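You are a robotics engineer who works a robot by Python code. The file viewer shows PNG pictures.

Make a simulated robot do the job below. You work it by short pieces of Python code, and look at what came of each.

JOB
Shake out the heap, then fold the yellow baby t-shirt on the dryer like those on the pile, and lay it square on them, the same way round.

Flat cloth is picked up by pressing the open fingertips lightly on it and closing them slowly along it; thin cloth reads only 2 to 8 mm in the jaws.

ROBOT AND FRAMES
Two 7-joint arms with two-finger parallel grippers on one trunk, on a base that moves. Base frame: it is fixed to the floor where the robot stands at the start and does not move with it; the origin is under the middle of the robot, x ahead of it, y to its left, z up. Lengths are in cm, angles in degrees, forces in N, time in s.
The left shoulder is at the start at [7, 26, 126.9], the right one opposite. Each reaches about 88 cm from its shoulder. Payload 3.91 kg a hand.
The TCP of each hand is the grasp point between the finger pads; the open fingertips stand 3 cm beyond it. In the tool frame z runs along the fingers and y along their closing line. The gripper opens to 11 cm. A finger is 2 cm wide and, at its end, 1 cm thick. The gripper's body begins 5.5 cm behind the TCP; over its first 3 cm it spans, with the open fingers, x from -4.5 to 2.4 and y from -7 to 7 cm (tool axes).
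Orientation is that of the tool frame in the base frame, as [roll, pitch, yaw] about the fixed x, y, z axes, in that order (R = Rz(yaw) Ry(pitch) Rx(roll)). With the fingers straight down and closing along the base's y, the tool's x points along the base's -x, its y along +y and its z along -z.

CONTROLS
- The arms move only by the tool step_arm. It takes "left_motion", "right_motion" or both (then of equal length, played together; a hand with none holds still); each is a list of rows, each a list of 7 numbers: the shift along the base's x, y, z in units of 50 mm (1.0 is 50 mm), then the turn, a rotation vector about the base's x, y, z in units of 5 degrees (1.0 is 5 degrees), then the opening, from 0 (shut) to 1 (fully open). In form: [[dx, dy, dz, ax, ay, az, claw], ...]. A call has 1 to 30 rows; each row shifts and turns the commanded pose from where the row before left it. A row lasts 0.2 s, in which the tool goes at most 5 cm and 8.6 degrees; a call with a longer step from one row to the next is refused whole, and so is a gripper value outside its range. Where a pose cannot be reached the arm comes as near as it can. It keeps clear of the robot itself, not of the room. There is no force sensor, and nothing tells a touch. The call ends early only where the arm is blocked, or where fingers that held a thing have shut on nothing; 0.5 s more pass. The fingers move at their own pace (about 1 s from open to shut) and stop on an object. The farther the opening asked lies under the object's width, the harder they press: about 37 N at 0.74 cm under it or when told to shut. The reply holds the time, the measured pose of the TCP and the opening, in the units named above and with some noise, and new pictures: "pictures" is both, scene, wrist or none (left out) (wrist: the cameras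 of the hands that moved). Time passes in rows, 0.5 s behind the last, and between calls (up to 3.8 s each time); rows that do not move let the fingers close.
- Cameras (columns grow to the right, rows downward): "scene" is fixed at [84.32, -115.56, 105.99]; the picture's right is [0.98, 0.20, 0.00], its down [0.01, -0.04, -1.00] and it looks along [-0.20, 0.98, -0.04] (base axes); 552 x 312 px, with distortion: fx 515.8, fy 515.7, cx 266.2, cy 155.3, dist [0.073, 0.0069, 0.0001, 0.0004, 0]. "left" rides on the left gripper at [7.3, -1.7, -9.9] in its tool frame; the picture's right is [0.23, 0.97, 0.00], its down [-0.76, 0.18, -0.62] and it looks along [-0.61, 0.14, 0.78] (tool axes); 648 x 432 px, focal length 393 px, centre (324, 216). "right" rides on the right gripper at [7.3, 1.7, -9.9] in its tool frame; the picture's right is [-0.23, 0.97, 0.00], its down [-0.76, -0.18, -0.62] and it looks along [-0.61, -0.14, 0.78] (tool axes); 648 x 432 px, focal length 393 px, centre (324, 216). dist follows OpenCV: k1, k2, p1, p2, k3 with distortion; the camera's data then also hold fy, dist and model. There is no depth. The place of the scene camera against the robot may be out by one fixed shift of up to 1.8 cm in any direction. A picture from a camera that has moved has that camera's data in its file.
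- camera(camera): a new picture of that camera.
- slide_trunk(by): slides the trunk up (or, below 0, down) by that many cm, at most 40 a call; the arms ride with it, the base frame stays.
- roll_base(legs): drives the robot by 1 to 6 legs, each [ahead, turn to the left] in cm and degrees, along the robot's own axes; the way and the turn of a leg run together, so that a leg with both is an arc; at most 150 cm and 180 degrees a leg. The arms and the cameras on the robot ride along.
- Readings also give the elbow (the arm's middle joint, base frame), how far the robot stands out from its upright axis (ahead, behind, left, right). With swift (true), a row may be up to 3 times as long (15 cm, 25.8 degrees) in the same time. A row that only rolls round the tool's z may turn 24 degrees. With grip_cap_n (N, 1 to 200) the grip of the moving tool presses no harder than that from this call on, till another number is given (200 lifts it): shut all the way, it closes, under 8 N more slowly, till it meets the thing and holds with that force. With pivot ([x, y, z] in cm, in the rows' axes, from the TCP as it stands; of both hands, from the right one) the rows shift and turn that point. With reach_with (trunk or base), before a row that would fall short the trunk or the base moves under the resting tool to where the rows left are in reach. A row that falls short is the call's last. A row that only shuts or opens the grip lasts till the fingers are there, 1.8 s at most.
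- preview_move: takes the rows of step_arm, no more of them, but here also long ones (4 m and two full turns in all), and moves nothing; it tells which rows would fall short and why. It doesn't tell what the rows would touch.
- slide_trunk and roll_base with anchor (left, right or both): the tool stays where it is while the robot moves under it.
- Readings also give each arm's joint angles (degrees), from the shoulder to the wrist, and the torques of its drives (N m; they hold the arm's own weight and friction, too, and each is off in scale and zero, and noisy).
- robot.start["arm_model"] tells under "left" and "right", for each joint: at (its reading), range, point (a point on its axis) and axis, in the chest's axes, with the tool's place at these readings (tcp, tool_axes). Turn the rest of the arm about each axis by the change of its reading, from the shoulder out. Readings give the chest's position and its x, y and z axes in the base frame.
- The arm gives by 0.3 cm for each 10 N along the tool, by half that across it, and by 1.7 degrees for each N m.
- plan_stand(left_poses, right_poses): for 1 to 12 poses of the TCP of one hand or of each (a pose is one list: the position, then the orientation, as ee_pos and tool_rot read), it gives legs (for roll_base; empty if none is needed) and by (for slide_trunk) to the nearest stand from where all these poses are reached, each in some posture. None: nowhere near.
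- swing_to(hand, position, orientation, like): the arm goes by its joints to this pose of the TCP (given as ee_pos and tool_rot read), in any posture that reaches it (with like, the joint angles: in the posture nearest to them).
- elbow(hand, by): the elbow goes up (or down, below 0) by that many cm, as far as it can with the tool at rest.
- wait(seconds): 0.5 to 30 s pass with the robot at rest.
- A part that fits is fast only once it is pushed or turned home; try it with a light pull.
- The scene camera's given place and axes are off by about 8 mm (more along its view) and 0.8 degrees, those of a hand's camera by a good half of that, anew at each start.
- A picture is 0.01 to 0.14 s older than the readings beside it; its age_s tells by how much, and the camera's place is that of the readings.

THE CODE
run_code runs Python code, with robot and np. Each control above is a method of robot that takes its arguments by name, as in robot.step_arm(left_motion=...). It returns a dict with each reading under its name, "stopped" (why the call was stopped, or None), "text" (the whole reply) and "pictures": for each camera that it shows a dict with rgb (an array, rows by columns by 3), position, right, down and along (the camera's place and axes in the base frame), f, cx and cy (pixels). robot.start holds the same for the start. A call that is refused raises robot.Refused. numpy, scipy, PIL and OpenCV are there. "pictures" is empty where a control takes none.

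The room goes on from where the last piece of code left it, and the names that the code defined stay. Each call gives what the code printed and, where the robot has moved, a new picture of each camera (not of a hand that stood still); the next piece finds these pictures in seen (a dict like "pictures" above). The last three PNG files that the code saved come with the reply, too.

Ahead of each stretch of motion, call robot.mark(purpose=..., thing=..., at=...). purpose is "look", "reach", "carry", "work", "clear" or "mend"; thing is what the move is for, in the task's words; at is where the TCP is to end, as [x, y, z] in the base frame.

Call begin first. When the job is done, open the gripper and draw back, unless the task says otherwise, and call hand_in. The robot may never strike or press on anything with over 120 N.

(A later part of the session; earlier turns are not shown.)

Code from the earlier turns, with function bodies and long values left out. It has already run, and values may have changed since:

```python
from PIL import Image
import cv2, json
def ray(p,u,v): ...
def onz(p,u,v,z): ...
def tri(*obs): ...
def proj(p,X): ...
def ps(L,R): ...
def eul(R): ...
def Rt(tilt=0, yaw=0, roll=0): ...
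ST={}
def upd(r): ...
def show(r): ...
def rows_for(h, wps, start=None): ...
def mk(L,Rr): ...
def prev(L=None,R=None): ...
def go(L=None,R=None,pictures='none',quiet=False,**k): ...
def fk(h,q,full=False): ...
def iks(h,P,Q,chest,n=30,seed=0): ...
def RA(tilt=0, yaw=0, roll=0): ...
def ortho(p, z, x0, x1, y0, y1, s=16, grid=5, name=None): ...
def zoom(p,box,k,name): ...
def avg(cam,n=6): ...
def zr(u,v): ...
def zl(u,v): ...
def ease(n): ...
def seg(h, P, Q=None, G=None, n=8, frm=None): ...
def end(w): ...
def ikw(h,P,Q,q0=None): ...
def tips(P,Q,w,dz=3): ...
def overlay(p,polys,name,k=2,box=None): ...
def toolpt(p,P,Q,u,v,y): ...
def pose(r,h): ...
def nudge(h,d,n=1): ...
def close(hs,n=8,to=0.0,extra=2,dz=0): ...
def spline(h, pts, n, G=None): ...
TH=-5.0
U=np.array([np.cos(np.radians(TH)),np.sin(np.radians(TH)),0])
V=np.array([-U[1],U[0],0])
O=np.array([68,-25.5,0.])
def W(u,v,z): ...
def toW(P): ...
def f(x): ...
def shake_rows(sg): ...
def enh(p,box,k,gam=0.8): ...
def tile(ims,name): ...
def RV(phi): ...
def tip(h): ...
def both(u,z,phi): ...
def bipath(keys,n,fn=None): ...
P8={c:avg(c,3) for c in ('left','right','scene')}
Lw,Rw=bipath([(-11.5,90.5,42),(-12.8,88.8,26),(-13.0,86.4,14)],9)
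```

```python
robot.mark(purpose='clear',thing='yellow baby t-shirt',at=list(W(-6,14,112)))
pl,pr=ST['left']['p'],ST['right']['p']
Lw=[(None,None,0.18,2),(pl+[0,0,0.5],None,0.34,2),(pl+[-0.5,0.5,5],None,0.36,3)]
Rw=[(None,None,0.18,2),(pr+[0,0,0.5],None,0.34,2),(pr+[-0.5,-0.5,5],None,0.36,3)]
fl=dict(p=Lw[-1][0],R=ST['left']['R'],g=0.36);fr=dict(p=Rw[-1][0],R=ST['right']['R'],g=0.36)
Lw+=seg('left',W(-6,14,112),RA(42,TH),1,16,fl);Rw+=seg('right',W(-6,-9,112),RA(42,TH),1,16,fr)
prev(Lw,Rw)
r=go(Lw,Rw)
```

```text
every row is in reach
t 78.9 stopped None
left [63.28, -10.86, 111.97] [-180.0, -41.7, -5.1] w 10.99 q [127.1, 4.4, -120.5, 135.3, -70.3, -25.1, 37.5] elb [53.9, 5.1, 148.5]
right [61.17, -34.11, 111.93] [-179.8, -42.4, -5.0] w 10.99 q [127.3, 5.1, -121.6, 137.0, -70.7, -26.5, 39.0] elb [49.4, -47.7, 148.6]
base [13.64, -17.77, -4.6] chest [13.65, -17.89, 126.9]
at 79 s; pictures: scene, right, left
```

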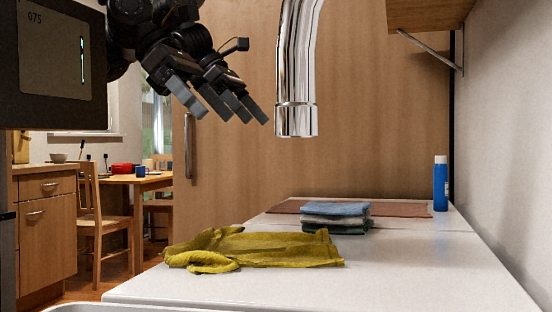

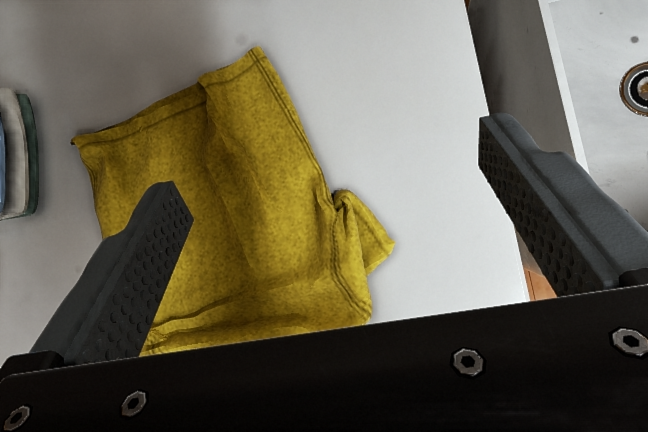

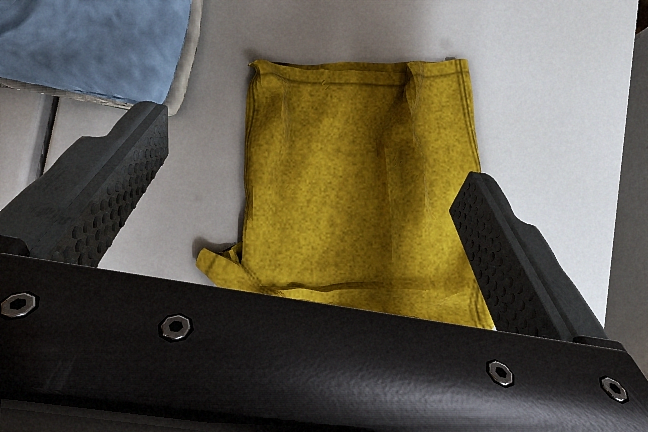

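```python
def orthoW(p,z,u0=-20,u1=22,v0=-24,v1=28,s=22,grid=5,gam=0.8,name=None):
    Wd=int((v1-v0)*s);H=int((u1-u0)*s)
    vs=v1-(np.arange(Wd)+.5)/s;us=u1-(np.arange(H)+.5)/s
    Vv,Uu=np.meshgrid(vs,us)
    X=O+Uu.reshape(-1,1)*U+Vv.reshape(-1,1)*V+np.array([0,0,z])
    uv=proj(p,X).astype(np.float32);uv[(X-p['position'])@p['along']<1]=-99
    im=cv2.remap(np.ascontiguousarray(p['rgb']),uv[:,0].reshape(H,Wd),uv[:,1].reshape(H,Wd),cv2.INTER_CUBIC)
    im=(255*(im/255.)**gam).astype(np.uint8);ov=im.copy()
    gu=np.arange(np.ceil(u0/grid)*grid,u1,grid);gv=np.arange(np.ceil(v0/grid)*grid,v1,grid)
    for x in gu: cv2.line(ov,(0,int((u1-x)*s)),(Wd,int((u1-x)*s)),(255,0,0),1)
    for y in gv: cv2.line(ov,(int((v1-y)*s),0),(int((v1-y)*s),H),(255,0,0),1)
    im=cv2.addWeighted(ov,.3,im,.7,0)
    for x in gu: cv2.putText(im,'%g'%x,(2,int((u1-x)*s)-2),0,.45,(255,0,0),1)
    for y in gv: cv2.putText(im,'%g'%y,(int((v1-y)*s)+2,12),0,.45,(255,0,0),1)
    if name: Image.fromarray(im).save(name)
    return im
P9={c:avg(c,3) for c in ('left','right','scene')}
orthoW(P9['left'],85.8,name='a.png');orthoW(P9['right'],85.8,name='b.png')
tile([enh(P9['scene'],(150,205,370,285),6)],'c.png')
```

```text
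at 79 s; pictures: a.png, b.png, c.png
```

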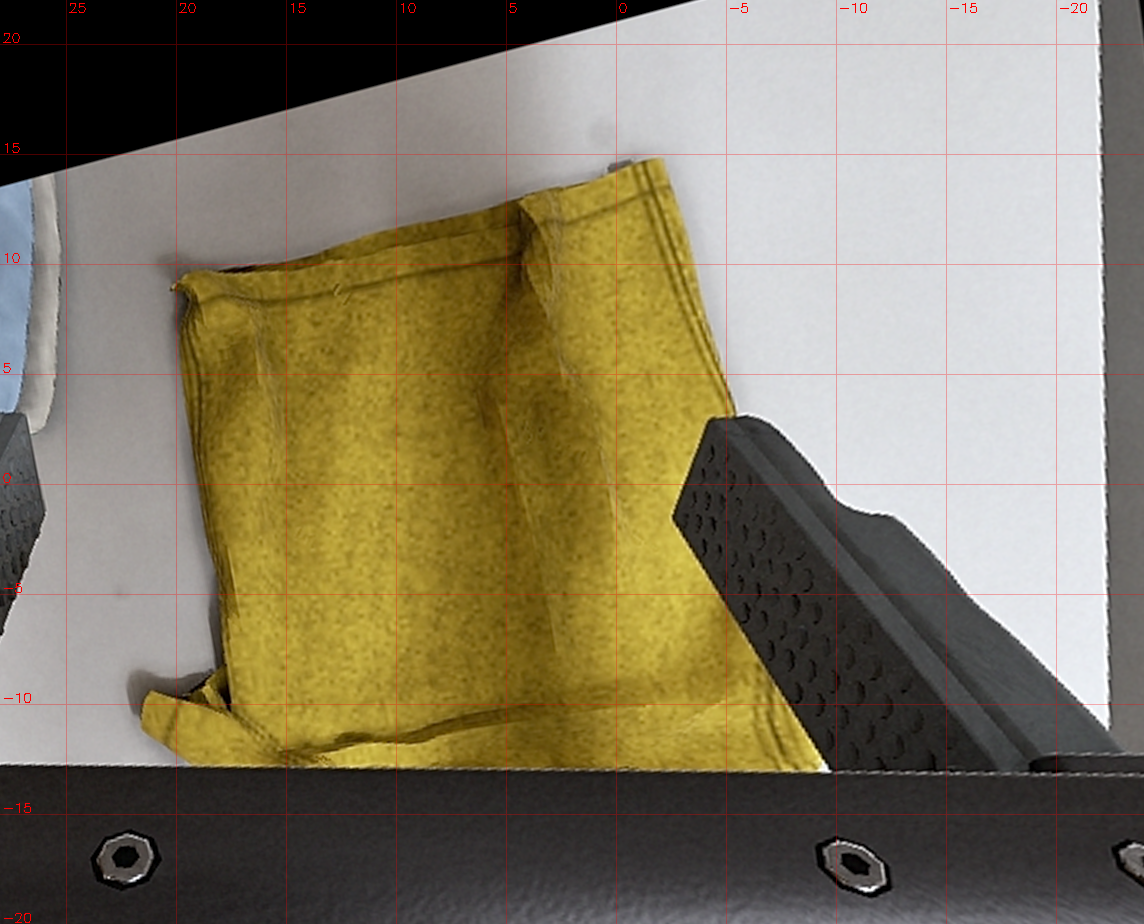

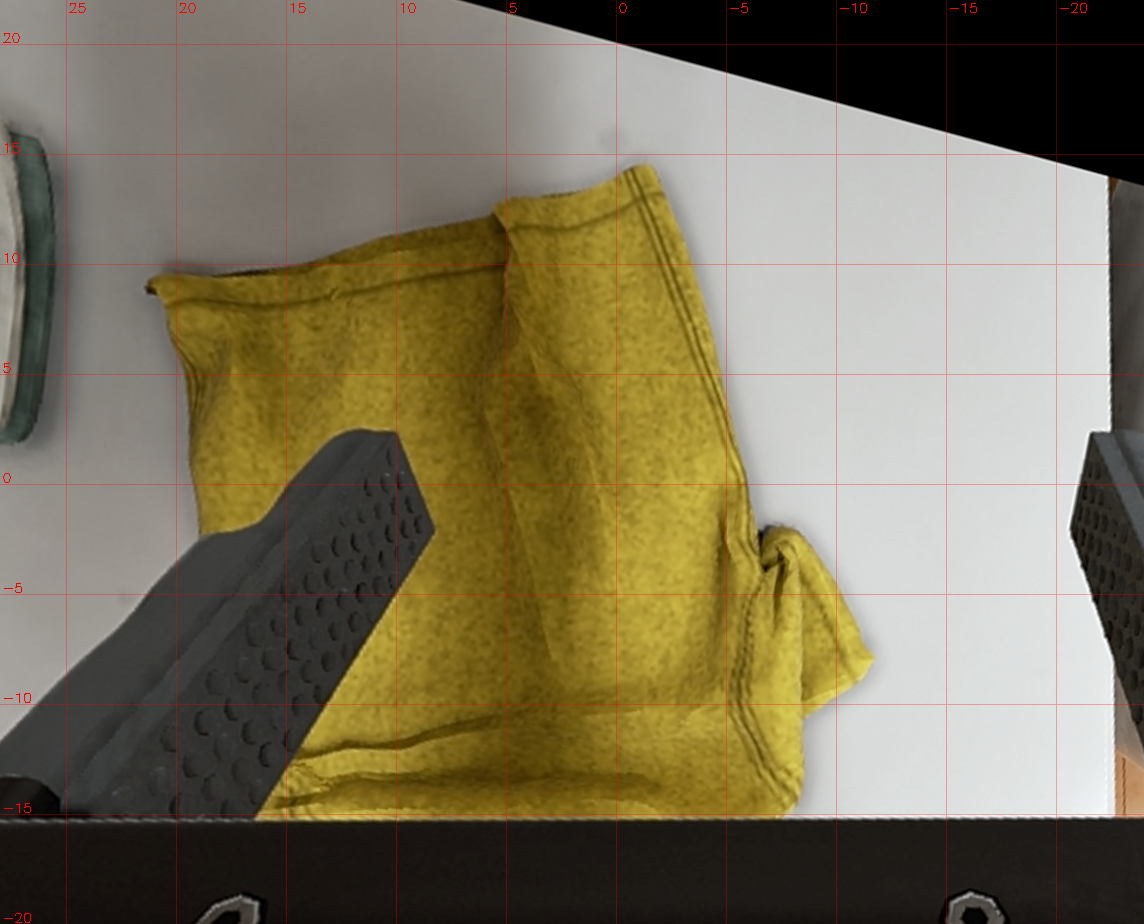

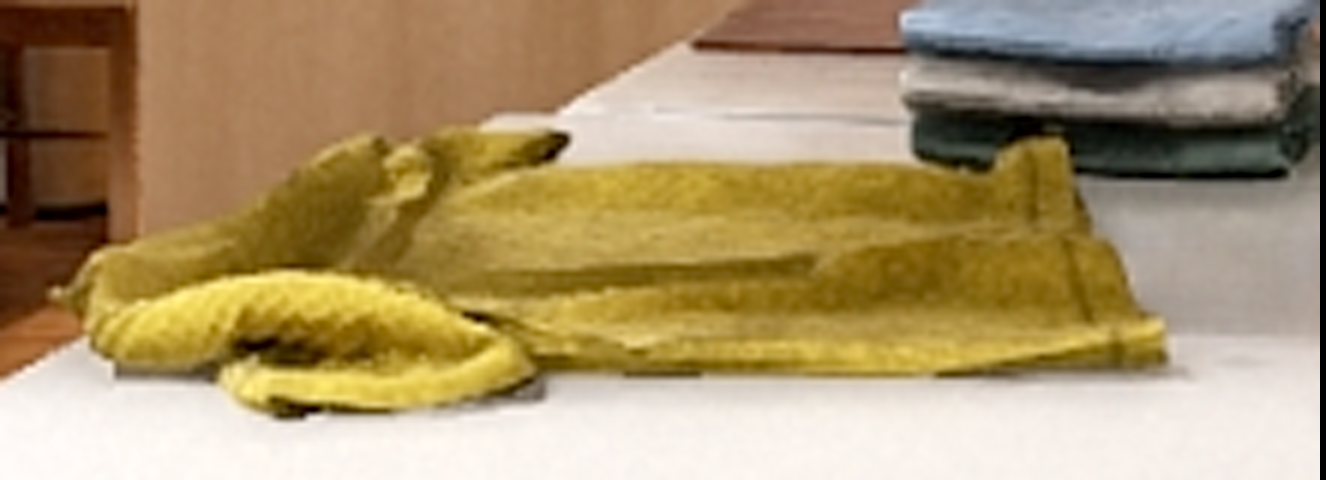

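```python
Lw=seg('left',W(-9,20,106),RA(22,TH),1,7);Rw=seg('right',W(-7,-10,106),RA(22,TH),1,7)
robot.mark(purpose='reach',thing='yellow baby t-shirt (sleeves)',at=list(Lw[-1][0]))
r=go(Lw,Rw)
P10={c:avg(c,3) for c in ('left','right')}
orthoW(P10['left'],86.3,-22,4,-4,32,s=32,name='a.png');orthoW(P10['right'],86.3,-22,4,-20,16,s=32,name='b.png')
```

```text
t 80.7 stopped None
left [60.69, -4.76, 105.93] [-180.0, -22.3, -5.2] w 10.99 q [120.1, 19.0, -122.4, 134.6, -62.7, -14.8, 19.3] elb [56.0, 14.6, 143.9]
right [60.15, -34.9, 106.0] [-180.0, -22.0, -5.0] w 10.99 q [118.7, 13.7, -120.1, 127.6, -63.2, -11.5, 19.7] elb [51.4, -53.5, 143.6]
base [13.64, -17.77, -4.6] chest [13.65, -17.89, 126.99]
at 81 s; pictures: scene, right, left, a.png, b.png
```

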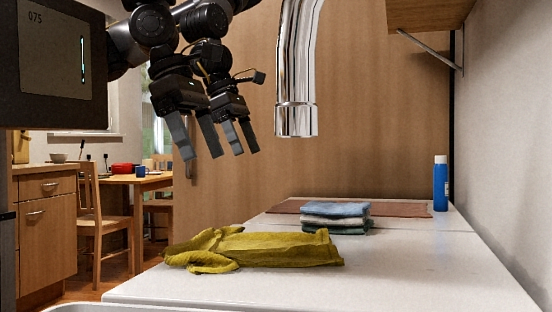

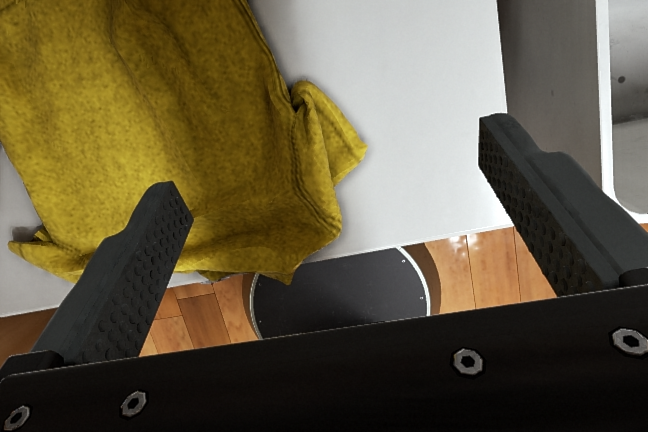

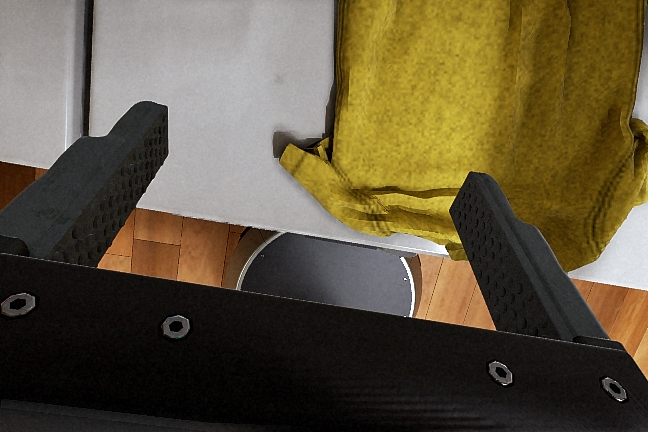

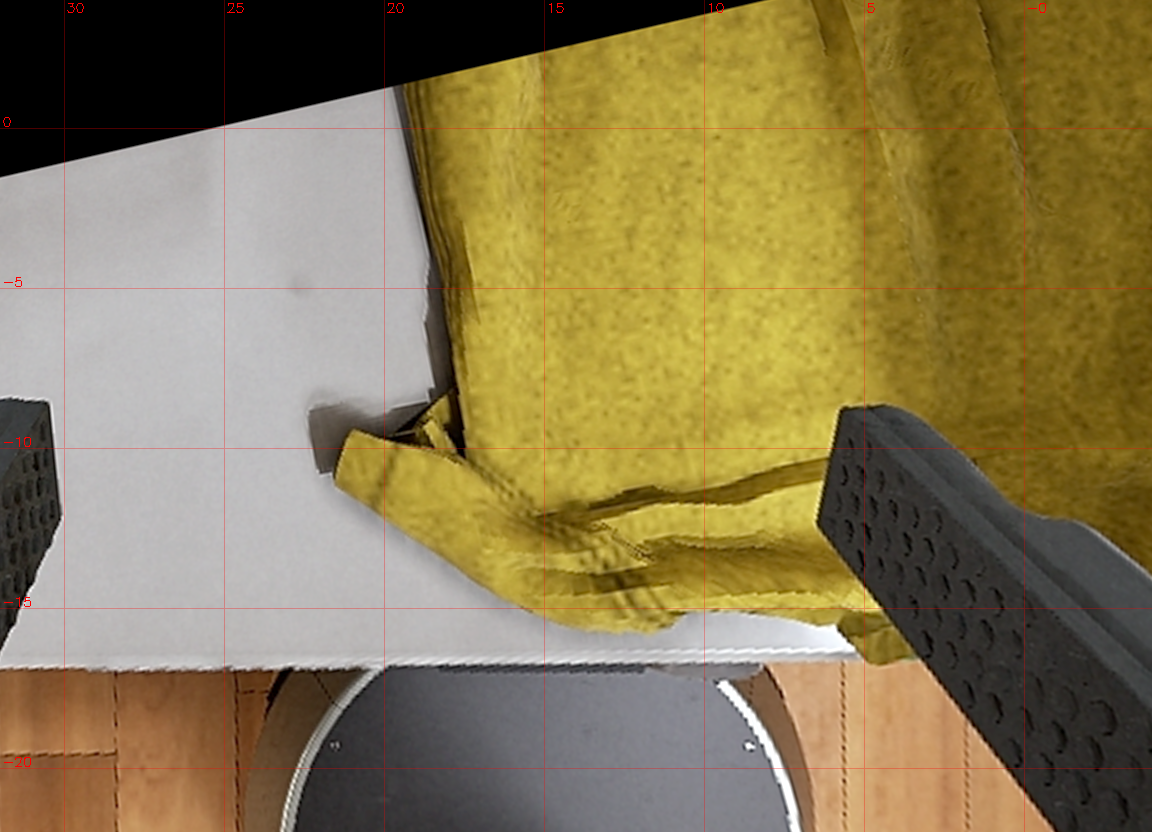

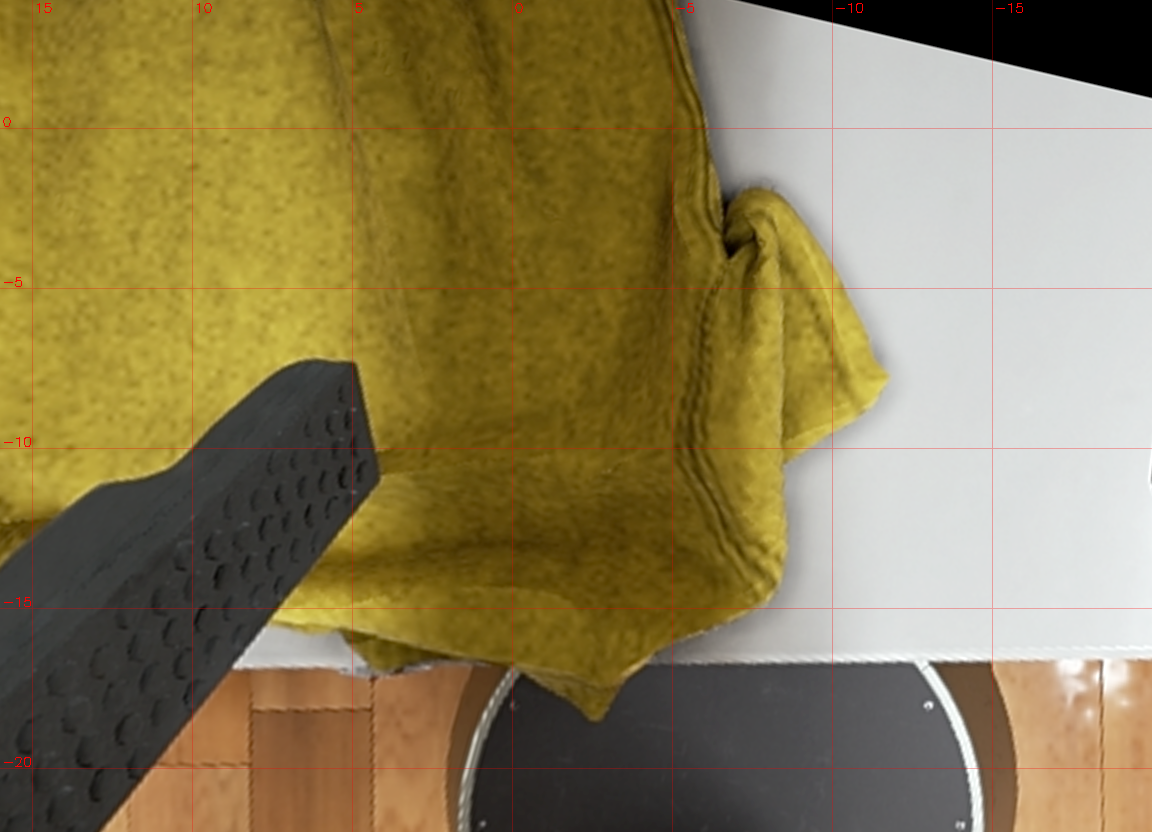

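```python
def triW(*o):
    X,e=tri(*o);return toW(X).round(2),e
tile([enh(P9['left'],(235,45,315,125),8),enh(P9['right'],(60,115,140,195),8)],'a.png')
tile([enh(P9['left'],(400,45,480,125),8),enh(P9['right'],(195,35,275,115),8)],'b.png')
tile([enh(P10['left'],(265,110,460,260),5),enh(P9['left'],(185,225,300,305),5)],'c.png')
print('hem L',triW((P9['left'],252,64),(P9['right'],71,142)))
print('hem R',triW((P9['left'],466,59),(P9['right'],259,46.5)))
print('pleat',triW((P9['left'],408,62),(P9['right'],199,79)))
print('sleeve R tip',triW((P9['right'],395,243),(P10['right'],367,148)))
print('sleeve L tip',triW((P9['left'],196,263),(P10['left'],278,162),(P10['right'],9,247)))
print('sleeve L tip2',triW((P9['left'],203,249),(P10['left'],288,144),(P10['right'],12,240)))
```

```text
hem L (array([ 8.15, 19.65, 87.74]), [0.03, 0.03])
hem R (array([14.33, -1.74, 86.29]), [0.18, 0.18])
pleat (array([11.94,  4.76, 87.33]), [0.2, 0.2])
sleeve R tip (array([ -8.01, -11.75,  86.02]), [0.01, 0.01])
sleeve L tip (array([-10.64,  21.49,  87.17]), [0.24, 0.35, 0.52])
sleeve L tip2 (array([-9.51, 21.04, 87.02]), [0.06, 0.06, 0.05])
at 81 s; pictures: a.png, b.png, c.png
```

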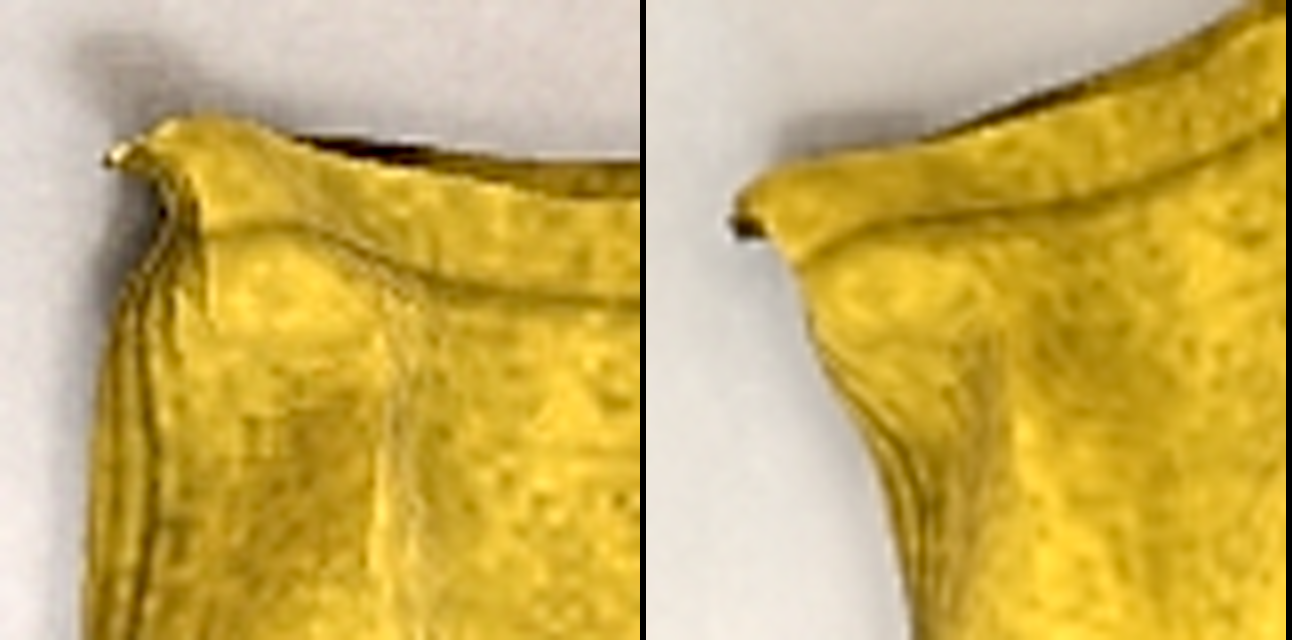

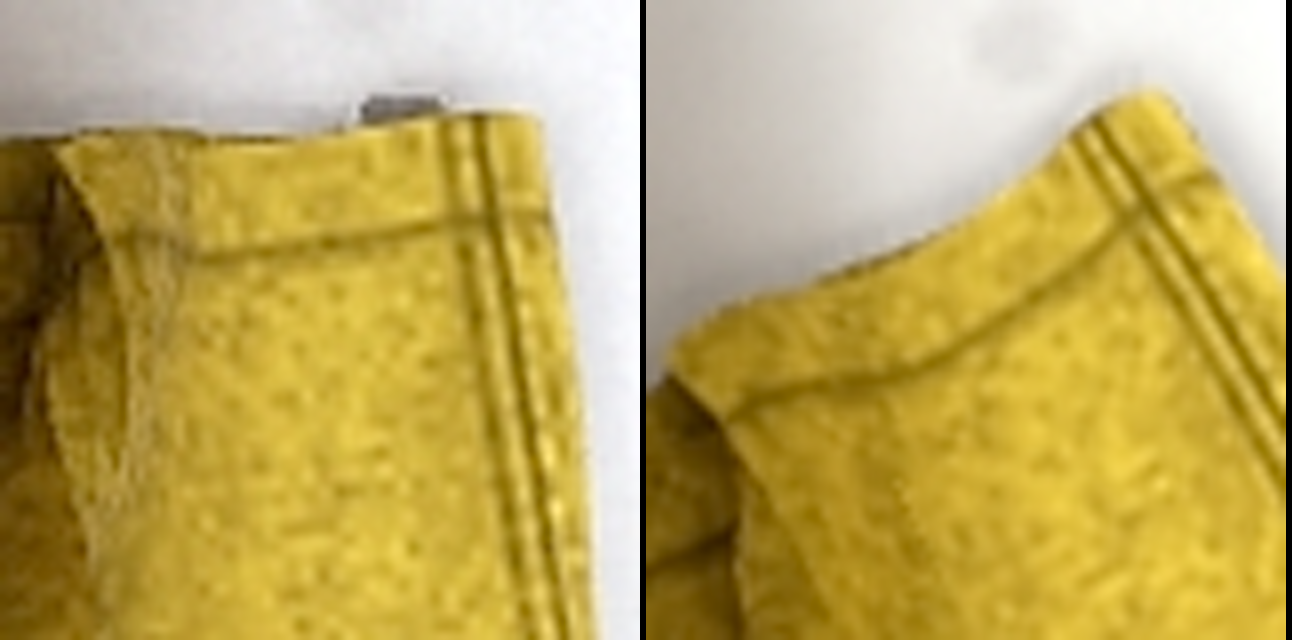

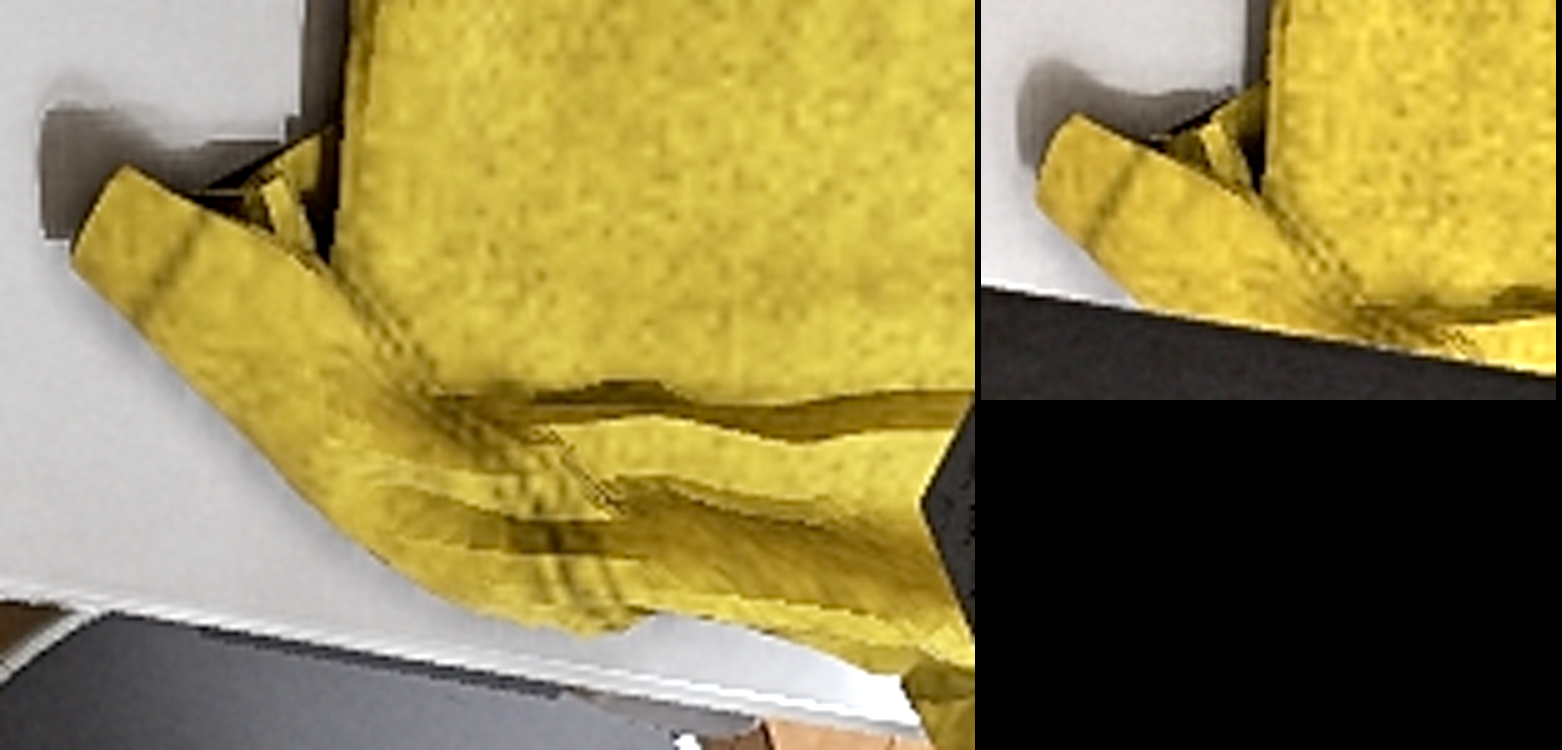

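```python
GL=W(6.3,18.9,88.0);GR=W(12.1,-1.7,88.0);QGL=RA(25,TH+8);QGR=RA(25,TH+15)
Lw=seg('left',GL+[-1,0,18.5],QGL,0.41,8);Rw=seg('right',GR+[-1,0,18.5],QGR,0.41,8)
prev(Lw,Rw)
robot.mark(purpose='reach',thing='yellow baby t-shirt (hem corners)',at=list(GL))
r=go(Lw,Rw,quiet=True)
r=robot.slide_trunk(by=-12);upd(r);show(r);CH=np.array(r['chest position'])
P11={c:robot.camera(camera=c)['pictures'][c] for c in ('left','right')}
overlay(P11['left'],tips(GL+[0,0,1.2],QGL,4.5,2.5),'a.png',2)
overlay(P11['right'],tips(GR+[0,0,0.8],QGR,4.5,2.5),'b.png',2)
```

```text
every row is in reach
t 84.9 stopped None
left [74.93, -7.25, 94.65] [179.9, -24.7, 3.2] w 4.48 q [115.8, 15.1, -124.0, 102.2, -59.8, -5.8, 2.5] elb [57.5, 11.99, 129.6]
right [78.92, -28.26, 94.54] [179.9, -24.9, 9.7] w 4.48 q [111.4, 4.0, -123.1, 81.5, -50.8, 2.9, -23.9] elb [54.3, -47.4, 127.2]
base [13.64, -17.77, -4.6] chest [13.62, -17.89, 114.98]
at 85 s; pictures: scene, right, left, a.png, b.png
```

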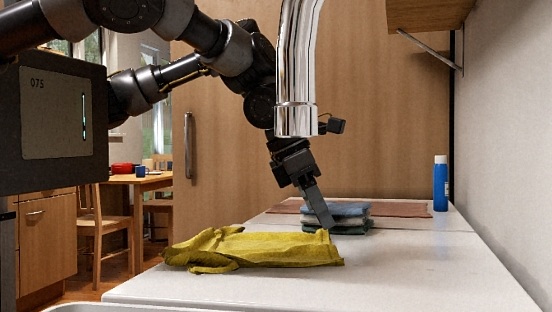

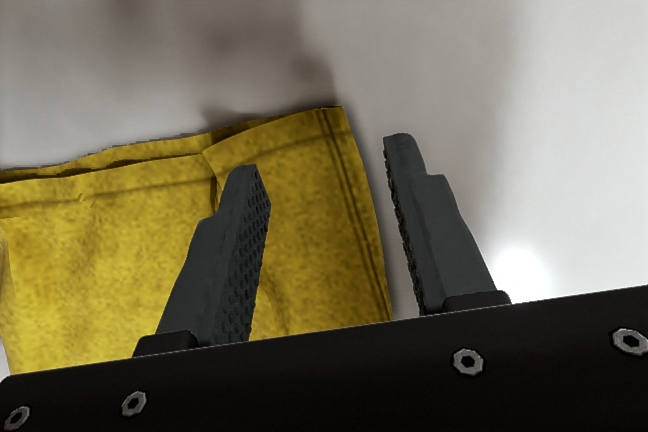

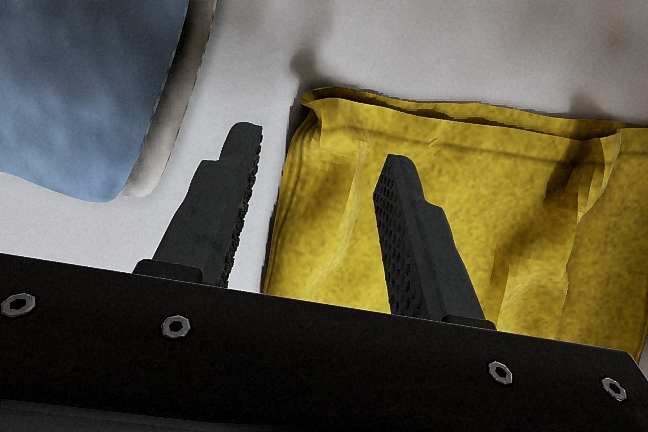

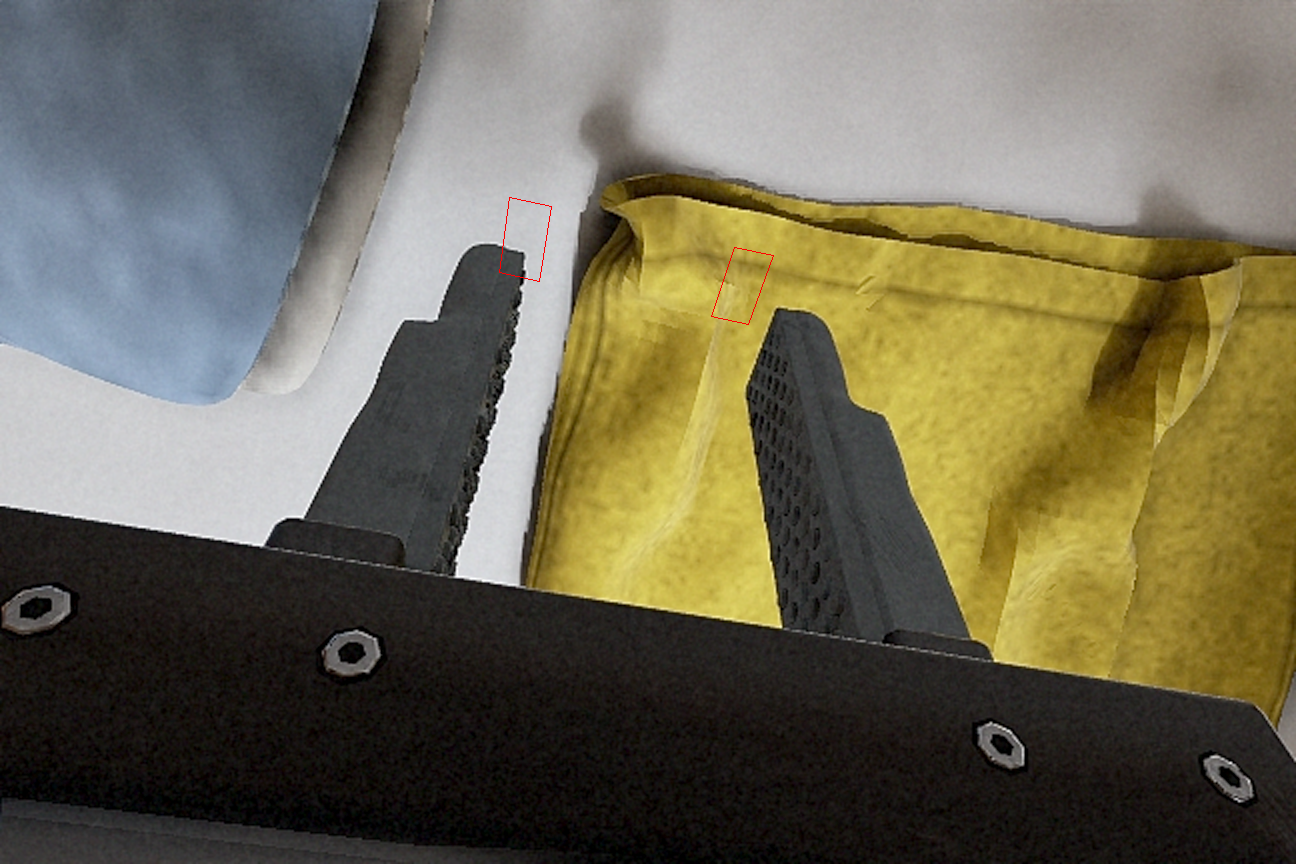

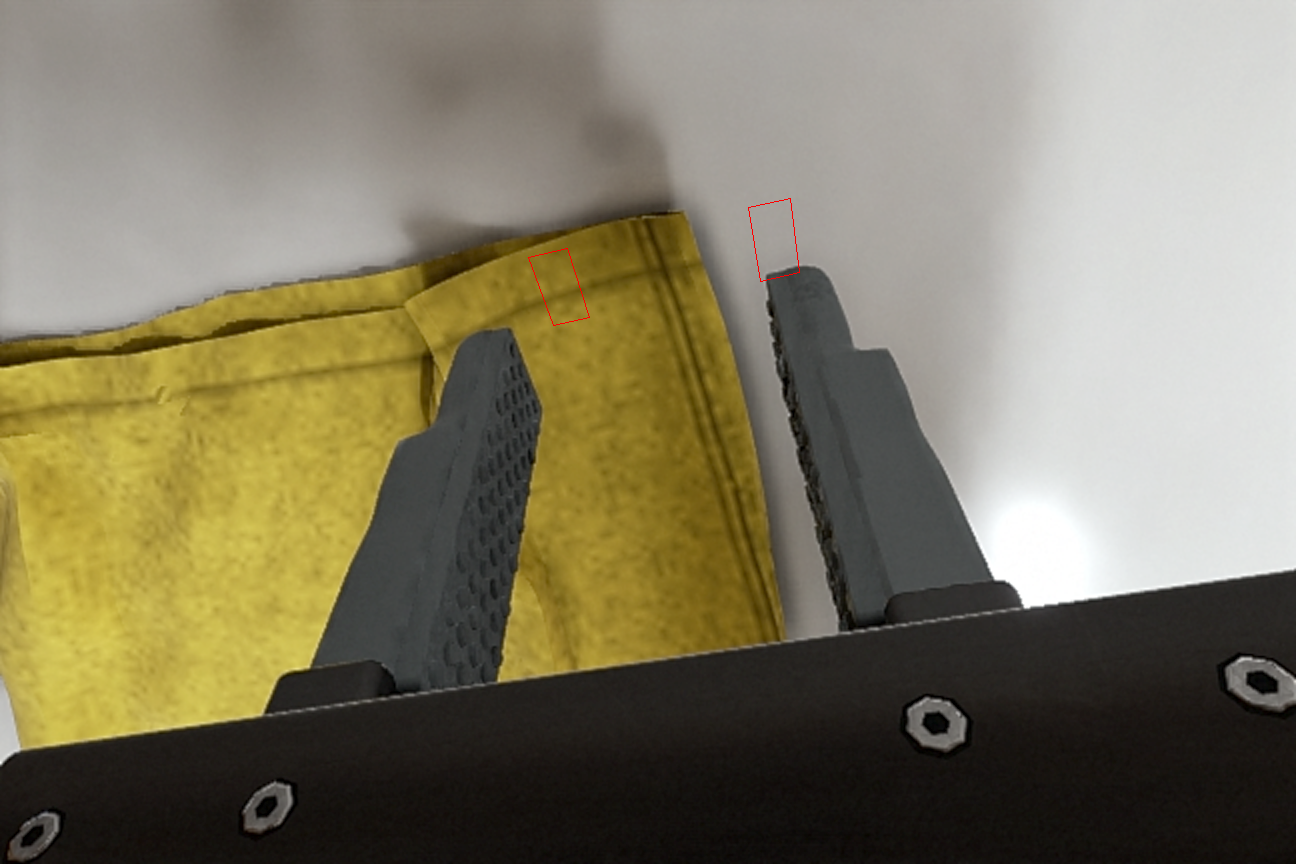

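```python
GL=W(6.3,19.1,88.05);GR=W(12.2,-1.8,88.05)
robot.mark(purpose='reach',thing='yellow baby t-shirt (hem corners)',at=list(GL))
r=go(seg('left',GL,QGL,None,6),seg('right',GR,QGR,None,6),quiet=True);print(r['left_ee_pos'],r['right_ee_pos'])
robot.mark(purpose='work',thing='yellow baby t-shirt (hem corners)',at=list(GL))
r=close(['left','right'],n=8)
print(toW(ST['left']['p'])-toW(GL),toW(ST['right']['p'])-toW(GR))
```

```text
[75.97, -7.02, 88.28] [79.9, -28.29, 88.26]
left [75.94, -7.06, 88.25] 0.3 [12.35, 2.15, 3.12, -2.23, -0.57, 0.13, 0.11]
right [79.92, -28.24, 88.26] 0.3 [20.63, 2.03, 4.52, -2.37, -0.08, -0.11, -0.1]
None
[ 0.00263401 -0.03815317  0.2       ] [-0.08655246  0.10932298  0.21      ]
at 91 s; pictures: scene, right, left
```

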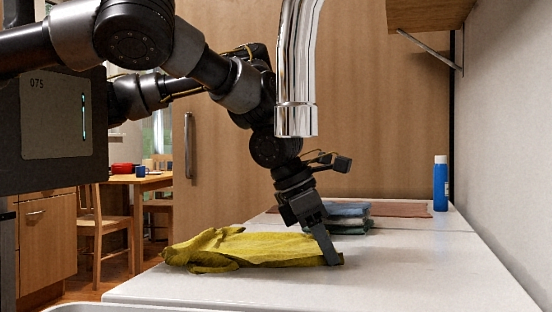

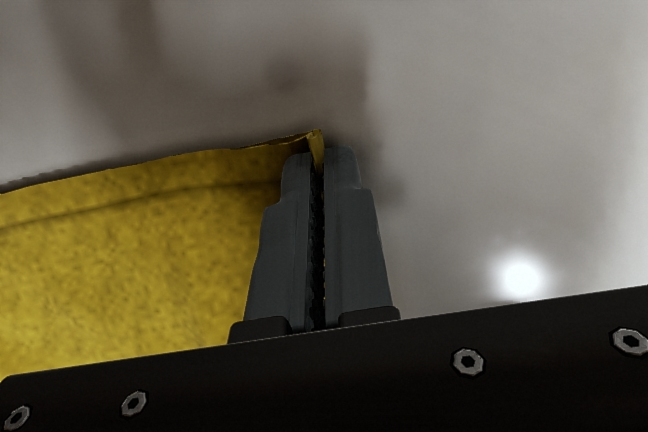

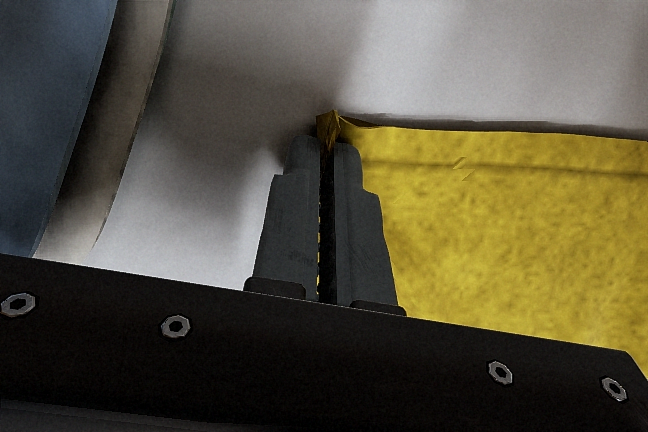

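```python
a,b=toW(ST['left']['p']),toW(ST['right']['p'])
c0=(a+b)/2;sep=np.linalg.norm((a-b)[:2]);an0=np.degrees(np.arctan2(-(a-b)[0],(a-b)[1]));print(c0,sep,an0)
def hem(cu,cv,z,an):
    d=np.array([-np.sin(np.radians(an)),np.cos(np.radians(an))])*(sep-0.15)/2;k=an/an0
    return (W(cu+d[0],cv+d[1],z),RA(25,TH+8*k)),(W(cu-d[0],cv-d[1],z),RA(25,TH+15*k))
Lw,Rw=bipath([(c0[0],c0[1],88.25,an0),(c0[0]+0.3,c0[1]-1.2,92.5,an0*0.8),(11.8,3.8,93,3),(13.0,2.6,91,0),(13.9,2.5,89.0,0)],16,hem)
prev(Lw,Rw)
robot.mark(purpose='work',thing='yellow baby t-shirt (straighten the hem)',at=list(Lw[-1][0]))
r=go(Lw,Rw);print(toW(ST['left']['p']),toW(ST['right']['p']))
tile([enh(robot.camera(camera='scene')['pictures']['scene'],(150,205,370,285),6)],'c.png')
```

```text
[ 9.20804077  8.68558491 88.255     ] 21.55070300477458 15.642520017920212
every row is in reach
t 94.2 stopped None
left [83.14, -13.55, 88.76] [179.9, -24.6, -4.7] w 0.3 q [103.0, 5.7, -122.4, 73.3, -54.6, -2.0, -19.7] elb [60.0, 5.5, 121.8]
right [81.22, -34.94, 88.73] [-179.9, -25.0, -4.9] w 0.3 q [104.1, 7.2, -124.5, 75.8, -52.7, -2.4, -18.6] elb [55.3, -49.6, 122.4]
base [13.64, -17.77, -4.6] chest [13.68, -17.91, 114.93]
[14.0408766  13.22406459 88.76      ] [13.99244412 -8.25187903 88.73      ]
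at 94 s; pictures: scene, right, left, c.png
```

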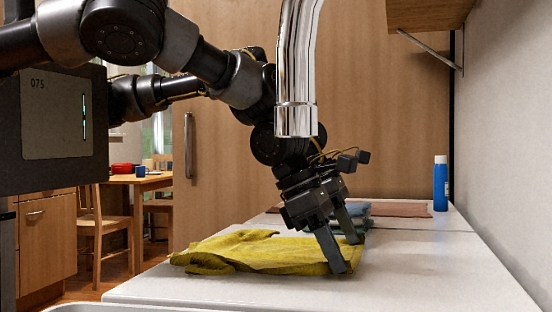

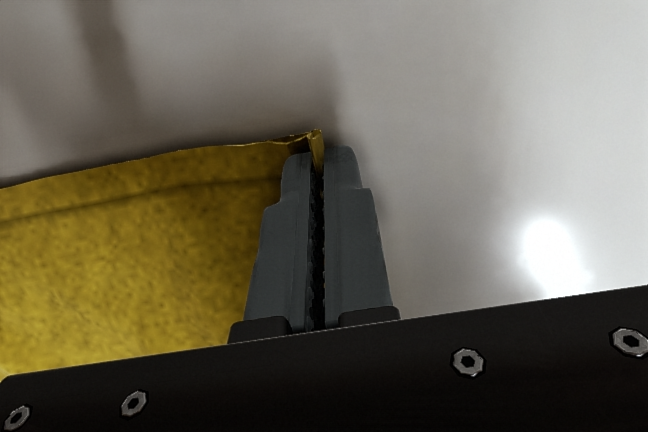

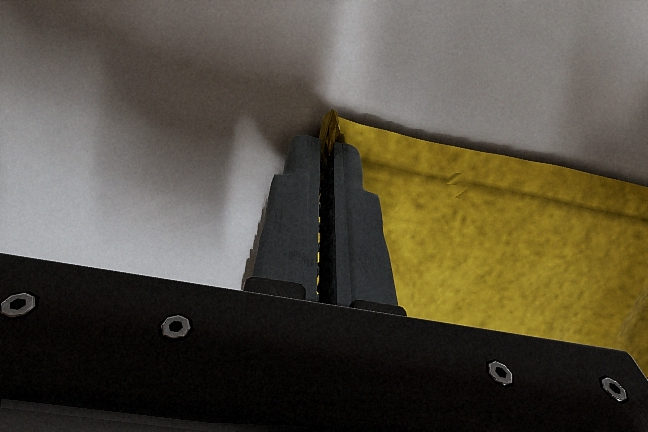

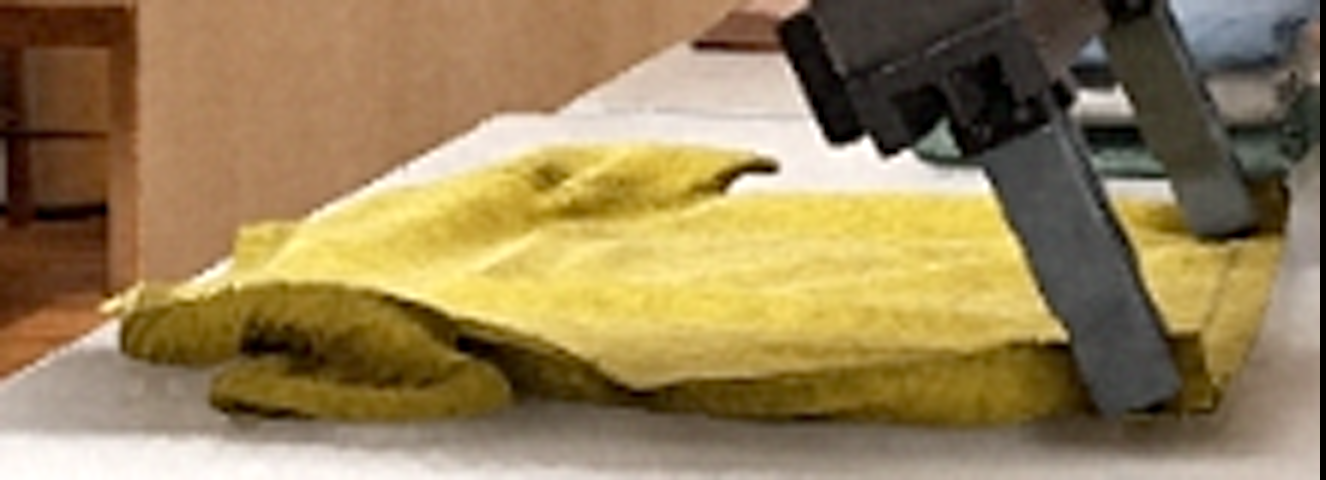

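```python
pl,pr=ST['left']['p'],ST['right']['p']
Lw=[(pl+0.7*V,None,0.17,2),(pl+1.5*V+[0,0,0.4],None,0.33,2),(pl+1.7*V+[-0.5,0,5],None,0.36,2)]
Rw=[(pr-0.7*V,None,0.17,2),(pr-1.5*V+[0,0,0.4],None,0.33,2),(pr-1.7*V+[-0.5,0,5],None,0.36,2)]
fl=dict(p=Lw[-1][0],R=ST['left']['R'],g=0.36);fr=dict(p=Rw[-1][0],R=ST['right']['R'],g=0.36)
Lw+=seg('left',W(-3,16,108),RA(27,TH),1,9,fl);Rw+=seg('right',W(-3,-10,108),RA(27,TH),1,9,fr)
prev(Lw,Rw)
robot.mark(purpose='reach',thing='yellow baby t-shirt (sleeves)',at=list(Lw[-1][0]))
r=go(Lw,Rw)
P12={c:avg(c,3) for c in ('left','right','scene')}
orthoW(P12['left'],86.3,-20,10,-6,30,s=32,name='a.png');orthoW(P12['right'],86.3,-20,10,-20,16,s=32,name='b.png')
tile([enh(P12['scene'],(150,205,370,285),6)],'c.png')
```

```text
every row is in reach
t 97.7 stopped None
left [66.36, -9.26, 107.98] [-179.8, -26.8, -5.2] w 10.99 q [130.9, 18.4, -110.0, 118.8, -70.1, 4.4, 8.4] elb [51.9, 14.3, 138.2]
right [64.08, -35.22, 108.01] [179.7, -27.0, -5.0] w 10.96 q [131.9, 18.0, -111.2, 119.3, -69.2, 4.6, 9.7] elb [45.79, -55.6, 138.7]
base [13.64, -17.77, -4.6] chest [13.65, -17.9, 114.95]
at 98 s; pictures: scene, right, left, a.png, b.png, c.png
```

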